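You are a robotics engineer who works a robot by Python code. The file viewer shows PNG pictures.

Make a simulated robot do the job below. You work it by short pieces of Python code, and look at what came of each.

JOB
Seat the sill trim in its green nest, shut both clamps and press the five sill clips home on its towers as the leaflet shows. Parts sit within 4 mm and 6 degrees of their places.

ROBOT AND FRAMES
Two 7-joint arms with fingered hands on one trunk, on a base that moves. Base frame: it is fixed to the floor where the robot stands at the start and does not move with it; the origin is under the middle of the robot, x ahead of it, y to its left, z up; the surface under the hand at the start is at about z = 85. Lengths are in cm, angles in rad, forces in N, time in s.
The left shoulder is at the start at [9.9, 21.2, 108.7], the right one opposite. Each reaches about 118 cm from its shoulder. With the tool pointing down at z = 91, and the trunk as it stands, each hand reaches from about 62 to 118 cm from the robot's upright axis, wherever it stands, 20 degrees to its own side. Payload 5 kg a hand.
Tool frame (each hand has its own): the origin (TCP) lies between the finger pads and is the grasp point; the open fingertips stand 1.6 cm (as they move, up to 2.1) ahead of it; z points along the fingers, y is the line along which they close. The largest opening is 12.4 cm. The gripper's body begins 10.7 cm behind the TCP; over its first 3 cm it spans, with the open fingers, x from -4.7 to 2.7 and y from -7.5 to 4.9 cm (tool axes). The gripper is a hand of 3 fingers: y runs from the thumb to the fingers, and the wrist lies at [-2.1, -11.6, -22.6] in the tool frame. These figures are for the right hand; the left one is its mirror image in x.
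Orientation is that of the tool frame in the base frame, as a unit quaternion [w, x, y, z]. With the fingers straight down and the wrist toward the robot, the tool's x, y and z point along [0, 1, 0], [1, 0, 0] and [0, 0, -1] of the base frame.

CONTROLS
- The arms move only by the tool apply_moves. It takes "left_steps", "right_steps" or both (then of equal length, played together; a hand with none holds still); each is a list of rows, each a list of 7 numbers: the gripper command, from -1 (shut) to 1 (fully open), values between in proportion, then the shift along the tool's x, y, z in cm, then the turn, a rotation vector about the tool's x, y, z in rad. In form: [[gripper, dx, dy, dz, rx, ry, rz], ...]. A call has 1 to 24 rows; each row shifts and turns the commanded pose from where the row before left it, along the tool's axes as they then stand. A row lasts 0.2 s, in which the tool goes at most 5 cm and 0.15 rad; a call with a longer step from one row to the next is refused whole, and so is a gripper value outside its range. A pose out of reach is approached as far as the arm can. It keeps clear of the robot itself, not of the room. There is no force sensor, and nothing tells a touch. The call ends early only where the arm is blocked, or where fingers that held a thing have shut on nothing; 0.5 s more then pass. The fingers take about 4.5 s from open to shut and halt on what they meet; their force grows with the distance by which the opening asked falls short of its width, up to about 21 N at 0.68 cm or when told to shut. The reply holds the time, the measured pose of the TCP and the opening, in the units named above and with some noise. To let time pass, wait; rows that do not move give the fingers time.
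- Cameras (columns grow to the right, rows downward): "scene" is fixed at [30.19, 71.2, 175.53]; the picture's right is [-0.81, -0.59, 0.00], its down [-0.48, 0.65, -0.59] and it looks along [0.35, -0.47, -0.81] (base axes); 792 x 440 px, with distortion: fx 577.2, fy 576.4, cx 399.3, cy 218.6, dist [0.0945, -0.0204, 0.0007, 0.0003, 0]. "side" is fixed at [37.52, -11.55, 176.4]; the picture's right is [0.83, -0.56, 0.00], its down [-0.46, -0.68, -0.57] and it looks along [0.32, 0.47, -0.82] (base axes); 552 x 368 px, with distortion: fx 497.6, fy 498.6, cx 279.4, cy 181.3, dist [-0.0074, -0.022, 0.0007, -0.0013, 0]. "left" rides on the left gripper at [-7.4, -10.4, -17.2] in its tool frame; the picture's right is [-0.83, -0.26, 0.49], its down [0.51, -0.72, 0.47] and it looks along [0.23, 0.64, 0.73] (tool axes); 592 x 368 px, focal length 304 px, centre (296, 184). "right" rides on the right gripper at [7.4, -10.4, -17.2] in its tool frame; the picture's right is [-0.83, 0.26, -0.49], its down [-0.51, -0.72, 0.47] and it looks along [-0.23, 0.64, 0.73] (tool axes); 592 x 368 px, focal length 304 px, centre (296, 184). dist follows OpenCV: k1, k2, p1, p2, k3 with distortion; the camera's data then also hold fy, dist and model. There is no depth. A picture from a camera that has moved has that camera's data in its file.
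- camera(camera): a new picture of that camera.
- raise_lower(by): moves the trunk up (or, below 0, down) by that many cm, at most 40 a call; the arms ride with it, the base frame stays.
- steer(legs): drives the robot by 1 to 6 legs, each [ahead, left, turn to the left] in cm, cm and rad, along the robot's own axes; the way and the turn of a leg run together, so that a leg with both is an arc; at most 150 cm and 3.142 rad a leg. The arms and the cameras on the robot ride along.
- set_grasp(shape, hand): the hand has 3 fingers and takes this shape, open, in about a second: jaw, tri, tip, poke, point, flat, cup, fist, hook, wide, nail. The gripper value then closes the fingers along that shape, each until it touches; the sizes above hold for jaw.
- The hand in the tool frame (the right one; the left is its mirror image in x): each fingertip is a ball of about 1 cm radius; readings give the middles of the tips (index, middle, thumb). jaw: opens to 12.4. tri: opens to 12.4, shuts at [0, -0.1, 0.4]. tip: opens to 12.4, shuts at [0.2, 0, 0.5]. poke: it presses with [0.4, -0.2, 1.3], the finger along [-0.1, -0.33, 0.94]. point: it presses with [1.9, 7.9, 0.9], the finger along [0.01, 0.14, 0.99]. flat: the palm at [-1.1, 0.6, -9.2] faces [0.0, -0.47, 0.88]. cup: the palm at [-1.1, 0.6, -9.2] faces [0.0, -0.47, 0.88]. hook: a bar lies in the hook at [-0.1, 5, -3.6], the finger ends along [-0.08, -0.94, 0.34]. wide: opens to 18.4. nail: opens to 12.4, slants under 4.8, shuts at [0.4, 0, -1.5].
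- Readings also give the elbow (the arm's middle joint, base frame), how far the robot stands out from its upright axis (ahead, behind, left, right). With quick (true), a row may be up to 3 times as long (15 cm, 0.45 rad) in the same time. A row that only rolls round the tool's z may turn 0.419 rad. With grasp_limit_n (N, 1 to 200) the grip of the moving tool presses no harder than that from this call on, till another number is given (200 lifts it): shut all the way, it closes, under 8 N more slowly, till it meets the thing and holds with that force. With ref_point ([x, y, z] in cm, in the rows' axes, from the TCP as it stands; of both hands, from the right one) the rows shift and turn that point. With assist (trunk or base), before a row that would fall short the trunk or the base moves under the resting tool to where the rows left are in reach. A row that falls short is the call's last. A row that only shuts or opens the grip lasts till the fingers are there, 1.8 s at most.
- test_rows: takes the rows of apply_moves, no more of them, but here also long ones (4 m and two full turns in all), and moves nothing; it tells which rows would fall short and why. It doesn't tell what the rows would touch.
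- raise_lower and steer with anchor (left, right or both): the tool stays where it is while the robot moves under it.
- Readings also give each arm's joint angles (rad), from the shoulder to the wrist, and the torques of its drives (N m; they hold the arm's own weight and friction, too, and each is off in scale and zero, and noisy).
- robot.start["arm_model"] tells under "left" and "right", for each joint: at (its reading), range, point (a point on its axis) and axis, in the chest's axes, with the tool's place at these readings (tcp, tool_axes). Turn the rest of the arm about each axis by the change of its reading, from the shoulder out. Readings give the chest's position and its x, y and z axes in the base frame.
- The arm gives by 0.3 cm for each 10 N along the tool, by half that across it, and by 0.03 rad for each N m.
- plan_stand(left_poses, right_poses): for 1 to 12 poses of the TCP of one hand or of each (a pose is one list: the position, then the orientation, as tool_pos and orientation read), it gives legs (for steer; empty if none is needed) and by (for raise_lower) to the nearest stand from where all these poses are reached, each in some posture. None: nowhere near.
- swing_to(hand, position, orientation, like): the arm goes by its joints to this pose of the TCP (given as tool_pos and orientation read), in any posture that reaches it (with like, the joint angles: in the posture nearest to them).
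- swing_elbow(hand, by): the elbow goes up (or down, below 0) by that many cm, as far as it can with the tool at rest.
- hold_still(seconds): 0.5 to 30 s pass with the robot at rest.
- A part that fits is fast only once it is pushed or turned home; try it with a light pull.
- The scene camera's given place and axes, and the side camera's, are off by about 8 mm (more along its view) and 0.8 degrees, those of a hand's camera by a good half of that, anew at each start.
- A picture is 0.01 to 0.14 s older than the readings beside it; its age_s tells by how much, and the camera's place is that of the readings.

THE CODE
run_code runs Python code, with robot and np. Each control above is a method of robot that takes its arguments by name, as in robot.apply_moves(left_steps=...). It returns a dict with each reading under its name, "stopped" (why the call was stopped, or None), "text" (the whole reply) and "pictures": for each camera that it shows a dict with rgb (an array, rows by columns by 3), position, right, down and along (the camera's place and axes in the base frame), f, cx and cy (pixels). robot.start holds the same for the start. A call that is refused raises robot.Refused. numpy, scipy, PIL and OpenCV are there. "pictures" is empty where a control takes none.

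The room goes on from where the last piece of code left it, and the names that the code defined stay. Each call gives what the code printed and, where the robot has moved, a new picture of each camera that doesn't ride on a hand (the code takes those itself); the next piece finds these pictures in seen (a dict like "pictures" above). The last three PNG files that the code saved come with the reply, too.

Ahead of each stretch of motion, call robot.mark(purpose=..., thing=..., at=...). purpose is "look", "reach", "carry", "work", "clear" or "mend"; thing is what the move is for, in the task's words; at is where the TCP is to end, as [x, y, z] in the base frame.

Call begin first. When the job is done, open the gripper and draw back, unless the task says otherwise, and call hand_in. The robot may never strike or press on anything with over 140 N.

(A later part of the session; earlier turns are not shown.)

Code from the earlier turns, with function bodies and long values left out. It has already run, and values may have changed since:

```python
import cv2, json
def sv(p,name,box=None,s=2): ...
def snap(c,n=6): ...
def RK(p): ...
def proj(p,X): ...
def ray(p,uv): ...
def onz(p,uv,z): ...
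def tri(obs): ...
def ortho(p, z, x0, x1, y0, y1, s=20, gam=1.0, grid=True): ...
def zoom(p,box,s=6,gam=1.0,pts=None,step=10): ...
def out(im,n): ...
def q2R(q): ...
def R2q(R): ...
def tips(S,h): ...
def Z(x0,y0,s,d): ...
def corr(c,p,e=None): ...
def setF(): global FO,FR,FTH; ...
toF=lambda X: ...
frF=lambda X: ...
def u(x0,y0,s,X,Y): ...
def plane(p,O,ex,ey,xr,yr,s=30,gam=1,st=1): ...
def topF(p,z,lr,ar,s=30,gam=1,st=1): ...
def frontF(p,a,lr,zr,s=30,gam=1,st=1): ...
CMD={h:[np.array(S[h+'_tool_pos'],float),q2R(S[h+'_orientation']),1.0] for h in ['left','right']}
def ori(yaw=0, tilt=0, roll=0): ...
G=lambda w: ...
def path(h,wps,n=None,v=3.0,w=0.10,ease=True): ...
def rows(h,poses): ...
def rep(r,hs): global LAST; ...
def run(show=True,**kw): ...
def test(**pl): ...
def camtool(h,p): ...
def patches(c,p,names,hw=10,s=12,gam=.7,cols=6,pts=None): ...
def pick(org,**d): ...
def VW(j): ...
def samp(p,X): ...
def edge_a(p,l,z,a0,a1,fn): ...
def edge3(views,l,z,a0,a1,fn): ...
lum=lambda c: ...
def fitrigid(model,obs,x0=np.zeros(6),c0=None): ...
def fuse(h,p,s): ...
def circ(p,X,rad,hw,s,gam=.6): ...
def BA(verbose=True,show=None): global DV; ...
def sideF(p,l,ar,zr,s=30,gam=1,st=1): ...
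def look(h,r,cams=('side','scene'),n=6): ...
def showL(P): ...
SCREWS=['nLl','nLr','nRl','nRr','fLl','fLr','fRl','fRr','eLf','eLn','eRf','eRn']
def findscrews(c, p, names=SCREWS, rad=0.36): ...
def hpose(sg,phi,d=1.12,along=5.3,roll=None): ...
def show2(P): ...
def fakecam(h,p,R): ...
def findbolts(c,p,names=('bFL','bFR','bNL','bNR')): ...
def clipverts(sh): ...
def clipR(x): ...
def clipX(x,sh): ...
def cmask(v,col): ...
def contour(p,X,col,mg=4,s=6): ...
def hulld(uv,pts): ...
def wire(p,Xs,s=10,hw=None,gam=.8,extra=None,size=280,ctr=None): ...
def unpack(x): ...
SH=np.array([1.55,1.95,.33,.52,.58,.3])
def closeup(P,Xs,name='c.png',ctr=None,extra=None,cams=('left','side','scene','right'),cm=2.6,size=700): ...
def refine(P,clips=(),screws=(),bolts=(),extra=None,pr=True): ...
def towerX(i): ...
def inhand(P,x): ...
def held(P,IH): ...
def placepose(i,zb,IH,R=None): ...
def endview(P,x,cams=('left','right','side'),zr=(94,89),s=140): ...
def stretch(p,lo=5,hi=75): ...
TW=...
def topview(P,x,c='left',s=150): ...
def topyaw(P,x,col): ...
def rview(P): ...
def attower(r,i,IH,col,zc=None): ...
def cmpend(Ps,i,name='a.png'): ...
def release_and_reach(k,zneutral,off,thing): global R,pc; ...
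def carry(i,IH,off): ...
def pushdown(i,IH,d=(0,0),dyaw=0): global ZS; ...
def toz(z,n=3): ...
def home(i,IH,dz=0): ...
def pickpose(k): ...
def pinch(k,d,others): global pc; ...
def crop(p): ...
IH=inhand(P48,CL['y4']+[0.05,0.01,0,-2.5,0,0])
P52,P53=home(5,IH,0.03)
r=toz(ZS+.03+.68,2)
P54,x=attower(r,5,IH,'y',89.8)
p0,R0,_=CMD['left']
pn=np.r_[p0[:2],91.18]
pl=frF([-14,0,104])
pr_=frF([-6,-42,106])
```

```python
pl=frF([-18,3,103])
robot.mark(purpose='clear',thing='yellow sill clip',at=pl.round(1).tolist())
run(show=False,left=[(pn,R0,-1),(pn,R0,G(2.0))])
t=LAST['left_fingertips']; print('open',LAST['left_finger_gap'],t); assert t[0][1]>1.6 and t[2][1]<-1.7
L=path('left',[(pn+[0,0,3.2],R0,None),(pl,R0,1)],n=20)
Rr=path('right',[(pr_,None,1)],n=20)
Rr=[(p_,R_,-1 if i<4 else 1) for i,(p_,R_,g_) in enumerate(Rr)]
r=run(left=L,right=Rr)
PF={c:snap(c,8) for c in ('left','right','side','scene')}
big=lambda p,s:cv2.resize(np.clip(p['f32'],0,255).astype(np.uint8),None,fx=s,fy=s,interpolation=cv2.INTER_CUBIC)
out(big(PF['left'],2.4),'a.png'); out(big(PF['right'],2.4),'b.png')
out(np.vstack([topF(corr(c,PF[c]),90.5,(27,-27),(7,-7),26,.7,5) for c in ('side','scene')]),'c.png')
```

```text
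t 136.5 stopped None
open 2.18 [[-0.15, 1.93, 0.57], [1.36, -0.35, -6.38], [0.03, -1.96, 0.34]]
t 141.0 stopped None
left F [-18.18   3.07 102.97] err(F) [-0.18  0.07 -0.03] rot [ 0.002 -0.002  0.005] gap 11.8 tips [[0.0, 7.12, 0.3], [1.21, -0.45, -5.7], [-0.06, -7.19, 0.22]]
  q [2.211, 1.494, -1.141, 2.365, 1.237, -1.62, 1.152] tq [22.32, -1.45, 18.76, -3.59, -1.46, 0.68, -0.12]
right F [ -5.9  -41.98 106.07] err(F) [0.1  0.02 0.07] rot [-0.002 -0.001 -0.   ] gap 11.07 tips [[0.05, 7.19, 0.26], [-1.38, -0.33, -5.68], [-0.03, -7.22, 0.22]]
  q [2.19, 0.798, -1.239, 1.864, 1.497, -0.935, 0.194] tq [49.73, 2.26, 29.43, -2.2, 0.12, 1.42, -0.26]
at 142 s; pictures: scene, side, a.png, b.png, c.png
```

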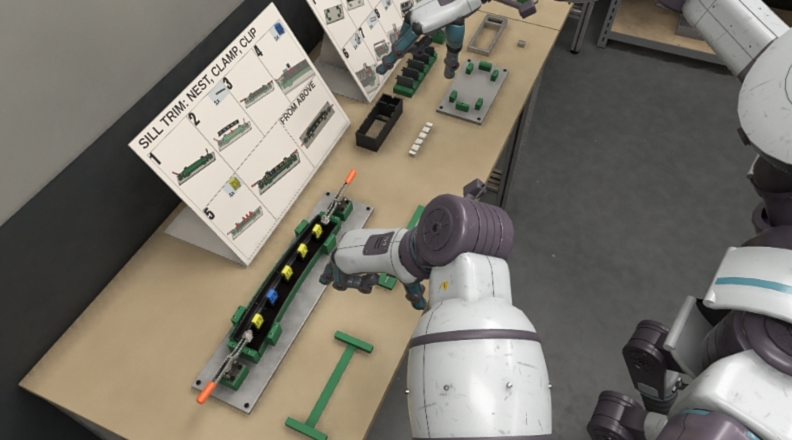

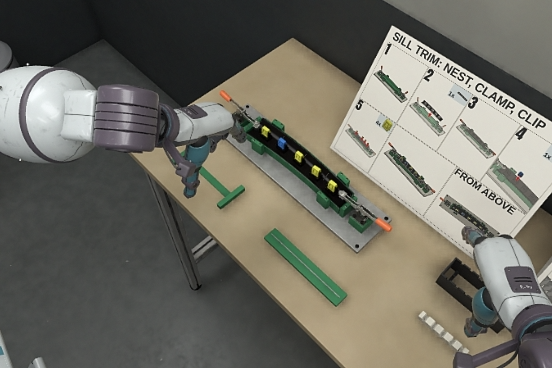

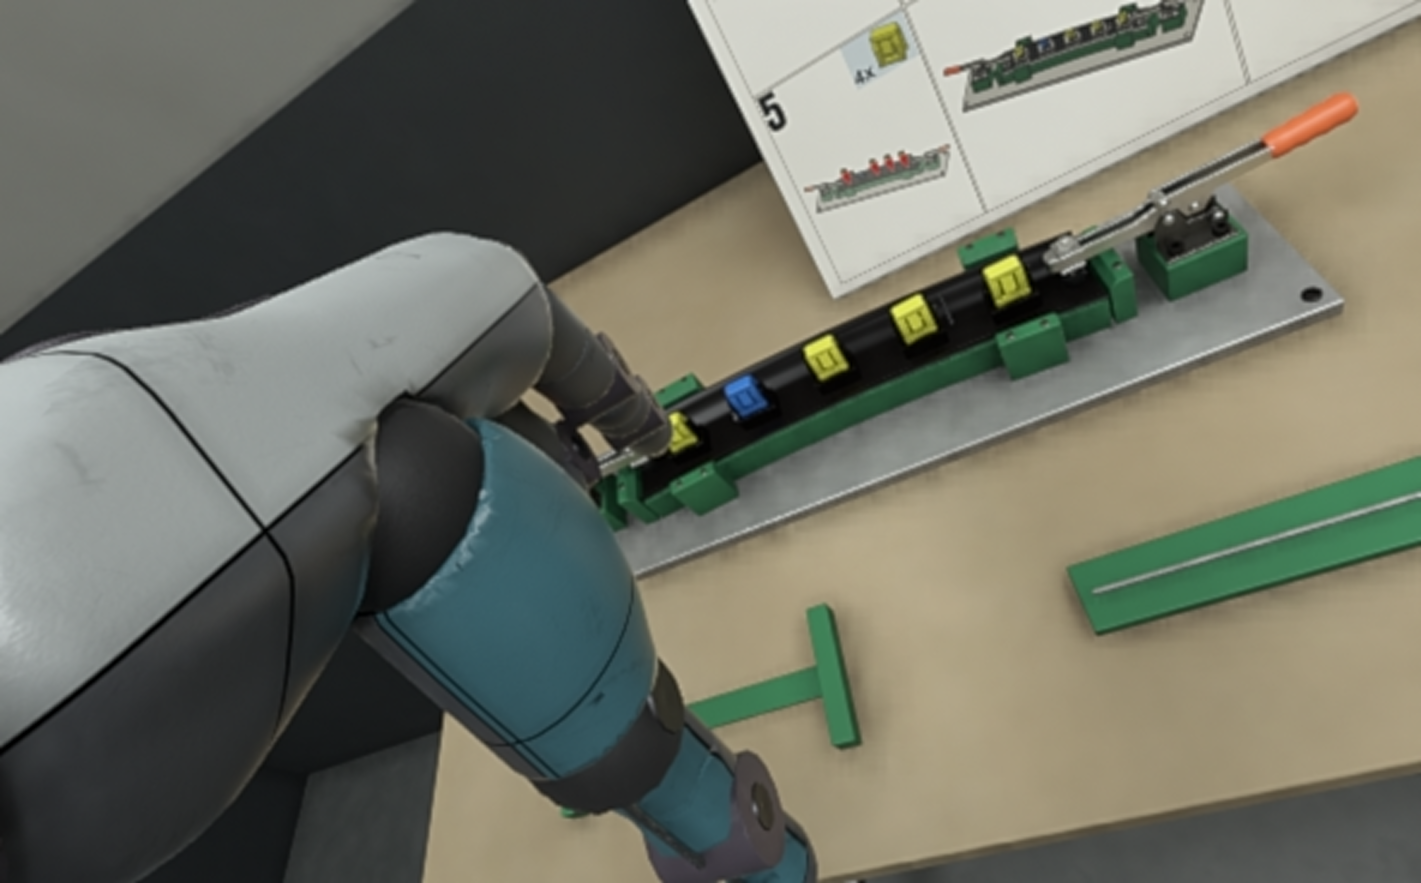

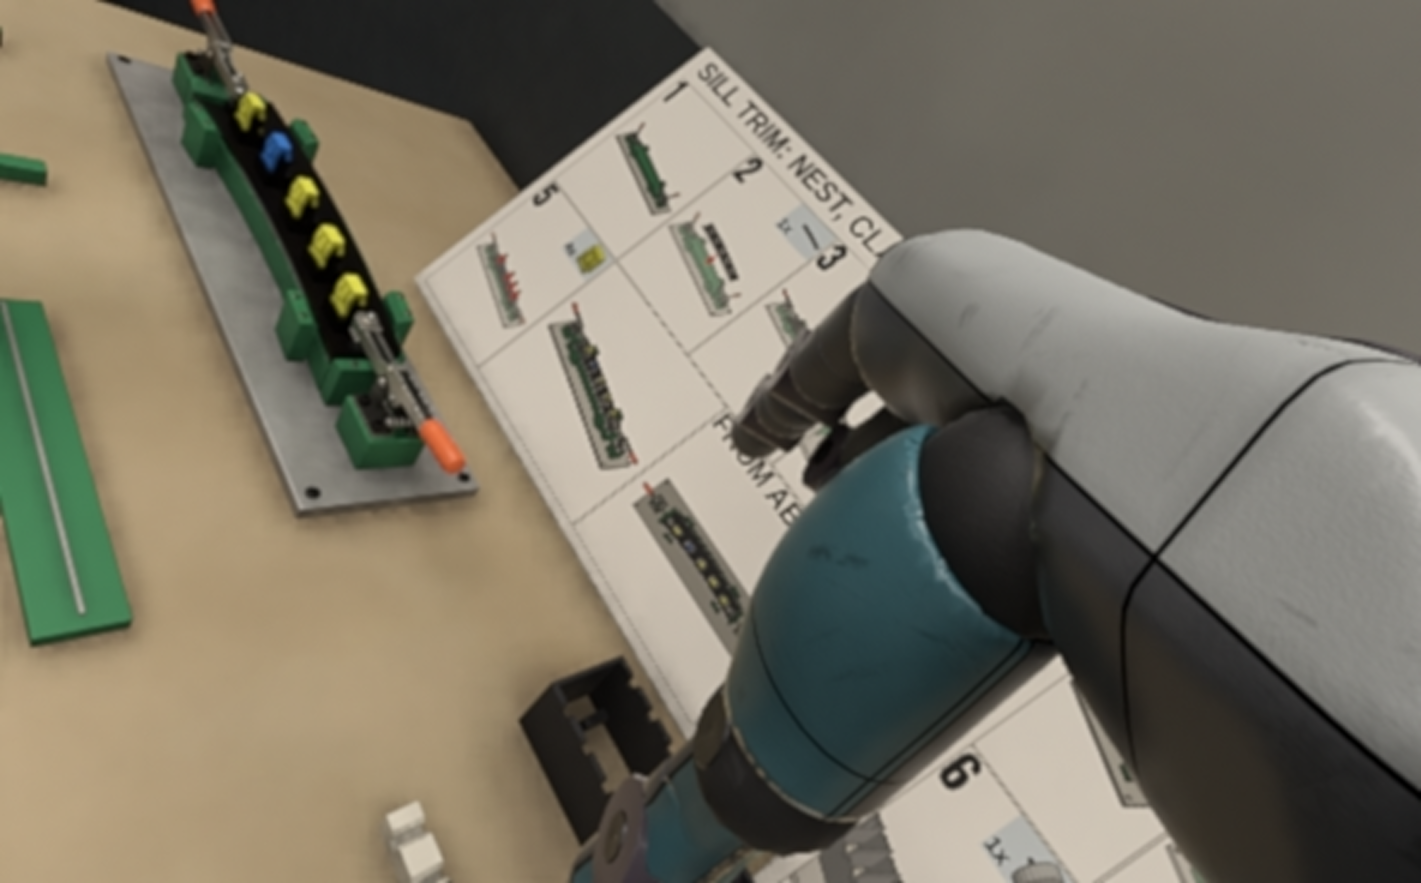

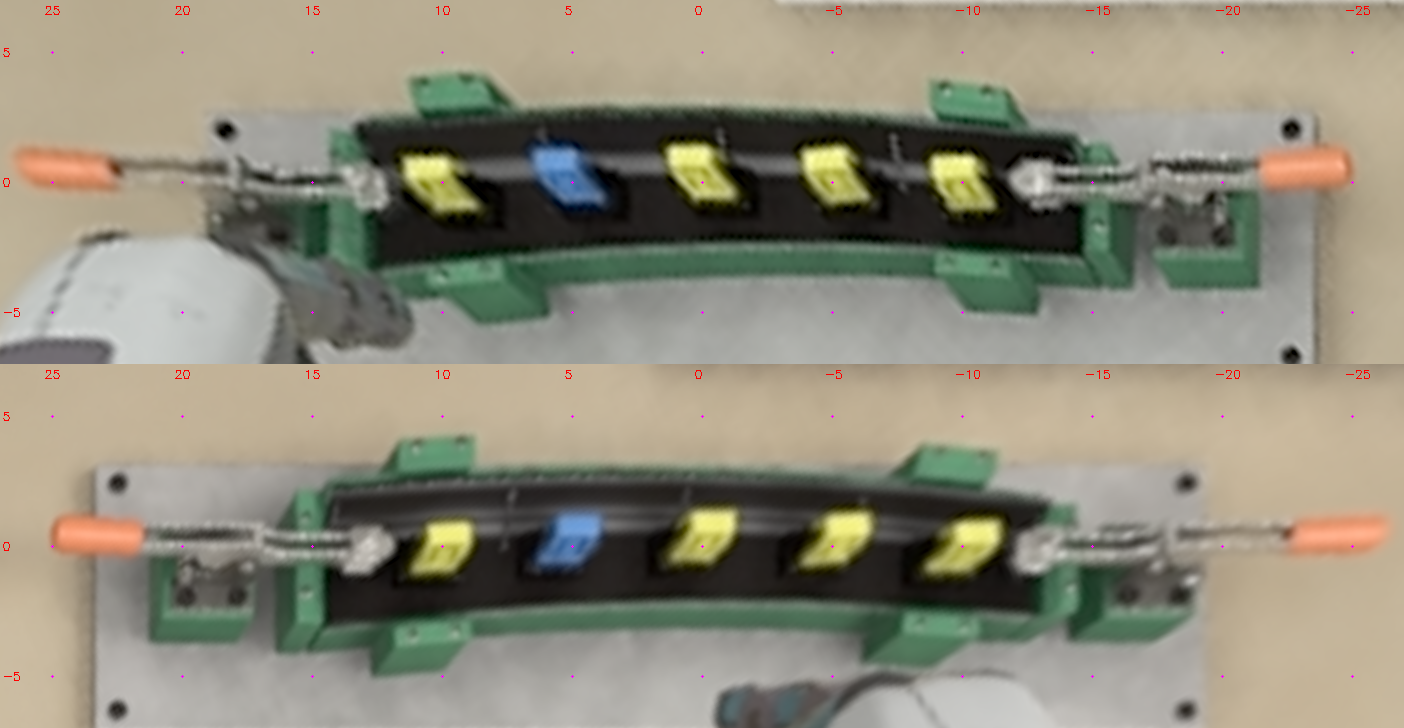

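```python
P55=look('left',r); refine(P55,screws=SCREWS,bolts=['bNR'])
q=corr('left',P55['left'])
rows_=[]
for cam in (q,corr('side',P55['side']),corr('scene',P55['scene'])):
    t=[]
    for i in range(1,6):
        im=frontF(cam,TW[i][0]-.55,(TW[i][1]+2,TW[i][1]-2),(93.5,88),70,.6,1)
        cv2.rectangle(im,(int(1.2*70),int((93.5-89.38-SH[1])*70)),(int(2.8*70),int((93.5-89.38)*70)),(255,0,0),1); t.append(im)
    rows_.append(np.hstack(t))
w=min(a.shape[1] for a in rows_); out(np.vstack([a[:,:w] for a in rows_]),'a.png')
st=robot.start['pictures']
out(np.vstack([st['scene']['rgb'],P55['scene']['rgb']]),'b.png')
```

```text
tcp [-18.18   3.03 102.96] cmd [-18.   3. 103.] tips [[-11.15, 4.22, 103.0], [-19.09, 4.11, 108.63], [-25.24, 1.77, 102.4]]
refined tcp [-18.21   3.06 102.94] off [-0.21  0.06 -0.06] ['bNR'] tips [[-11.18, 4.26, 102.98], [-25.27, 1.8, 102.38]]
at 145 s; pictures: a.png, b.png
```

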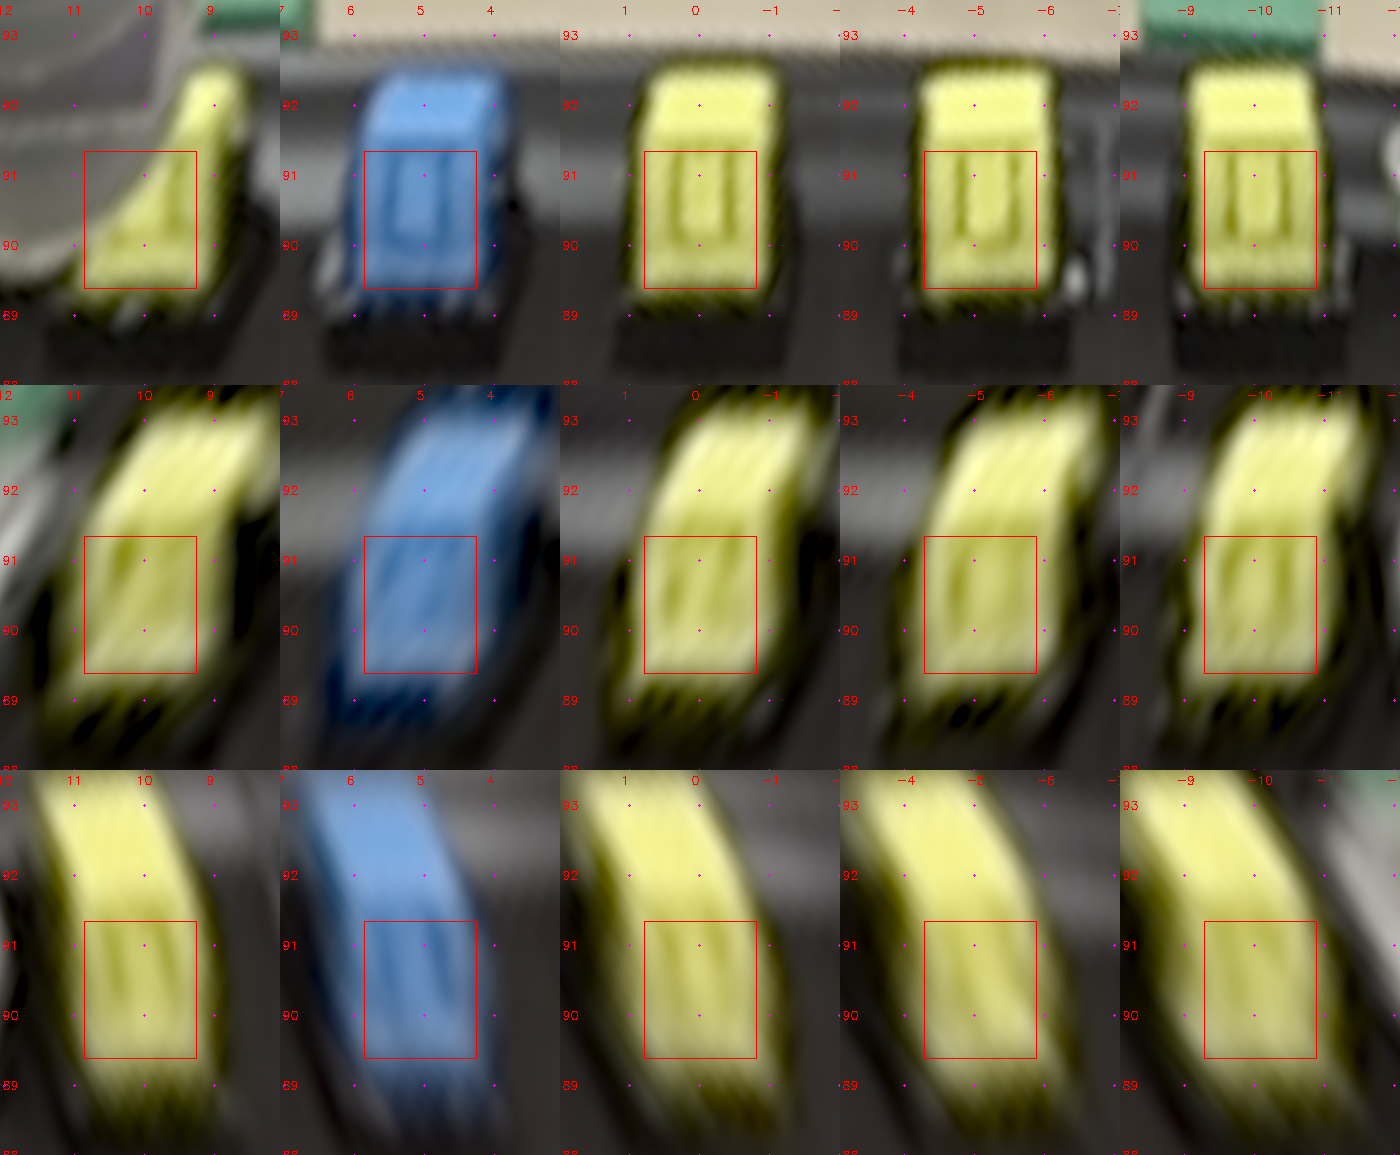

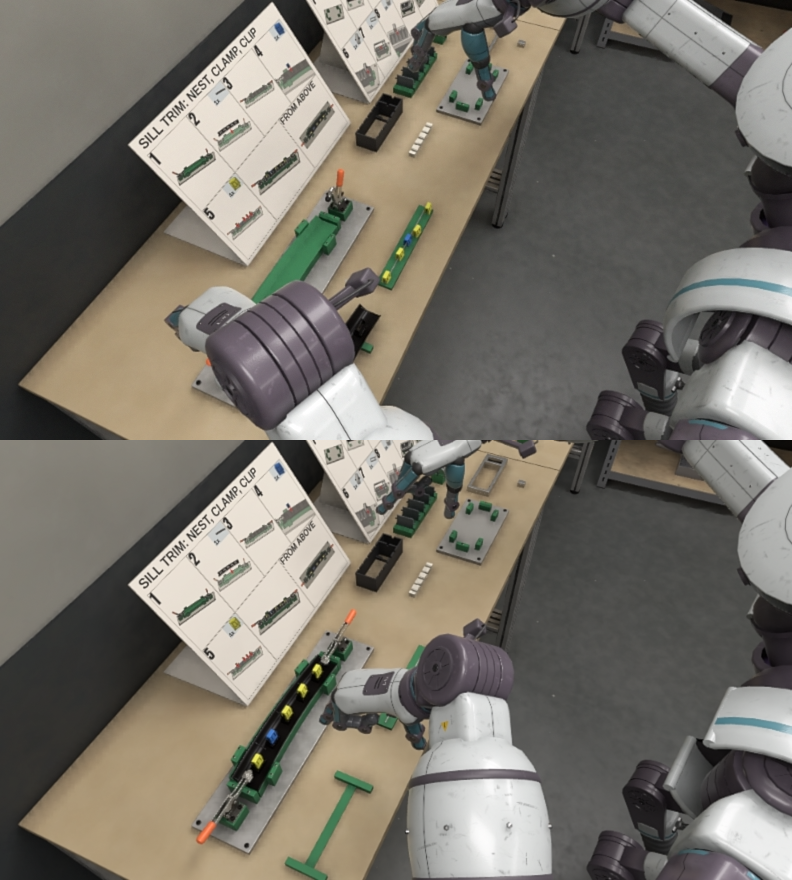

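Request:
hand_in()

```text
Handed in.
```

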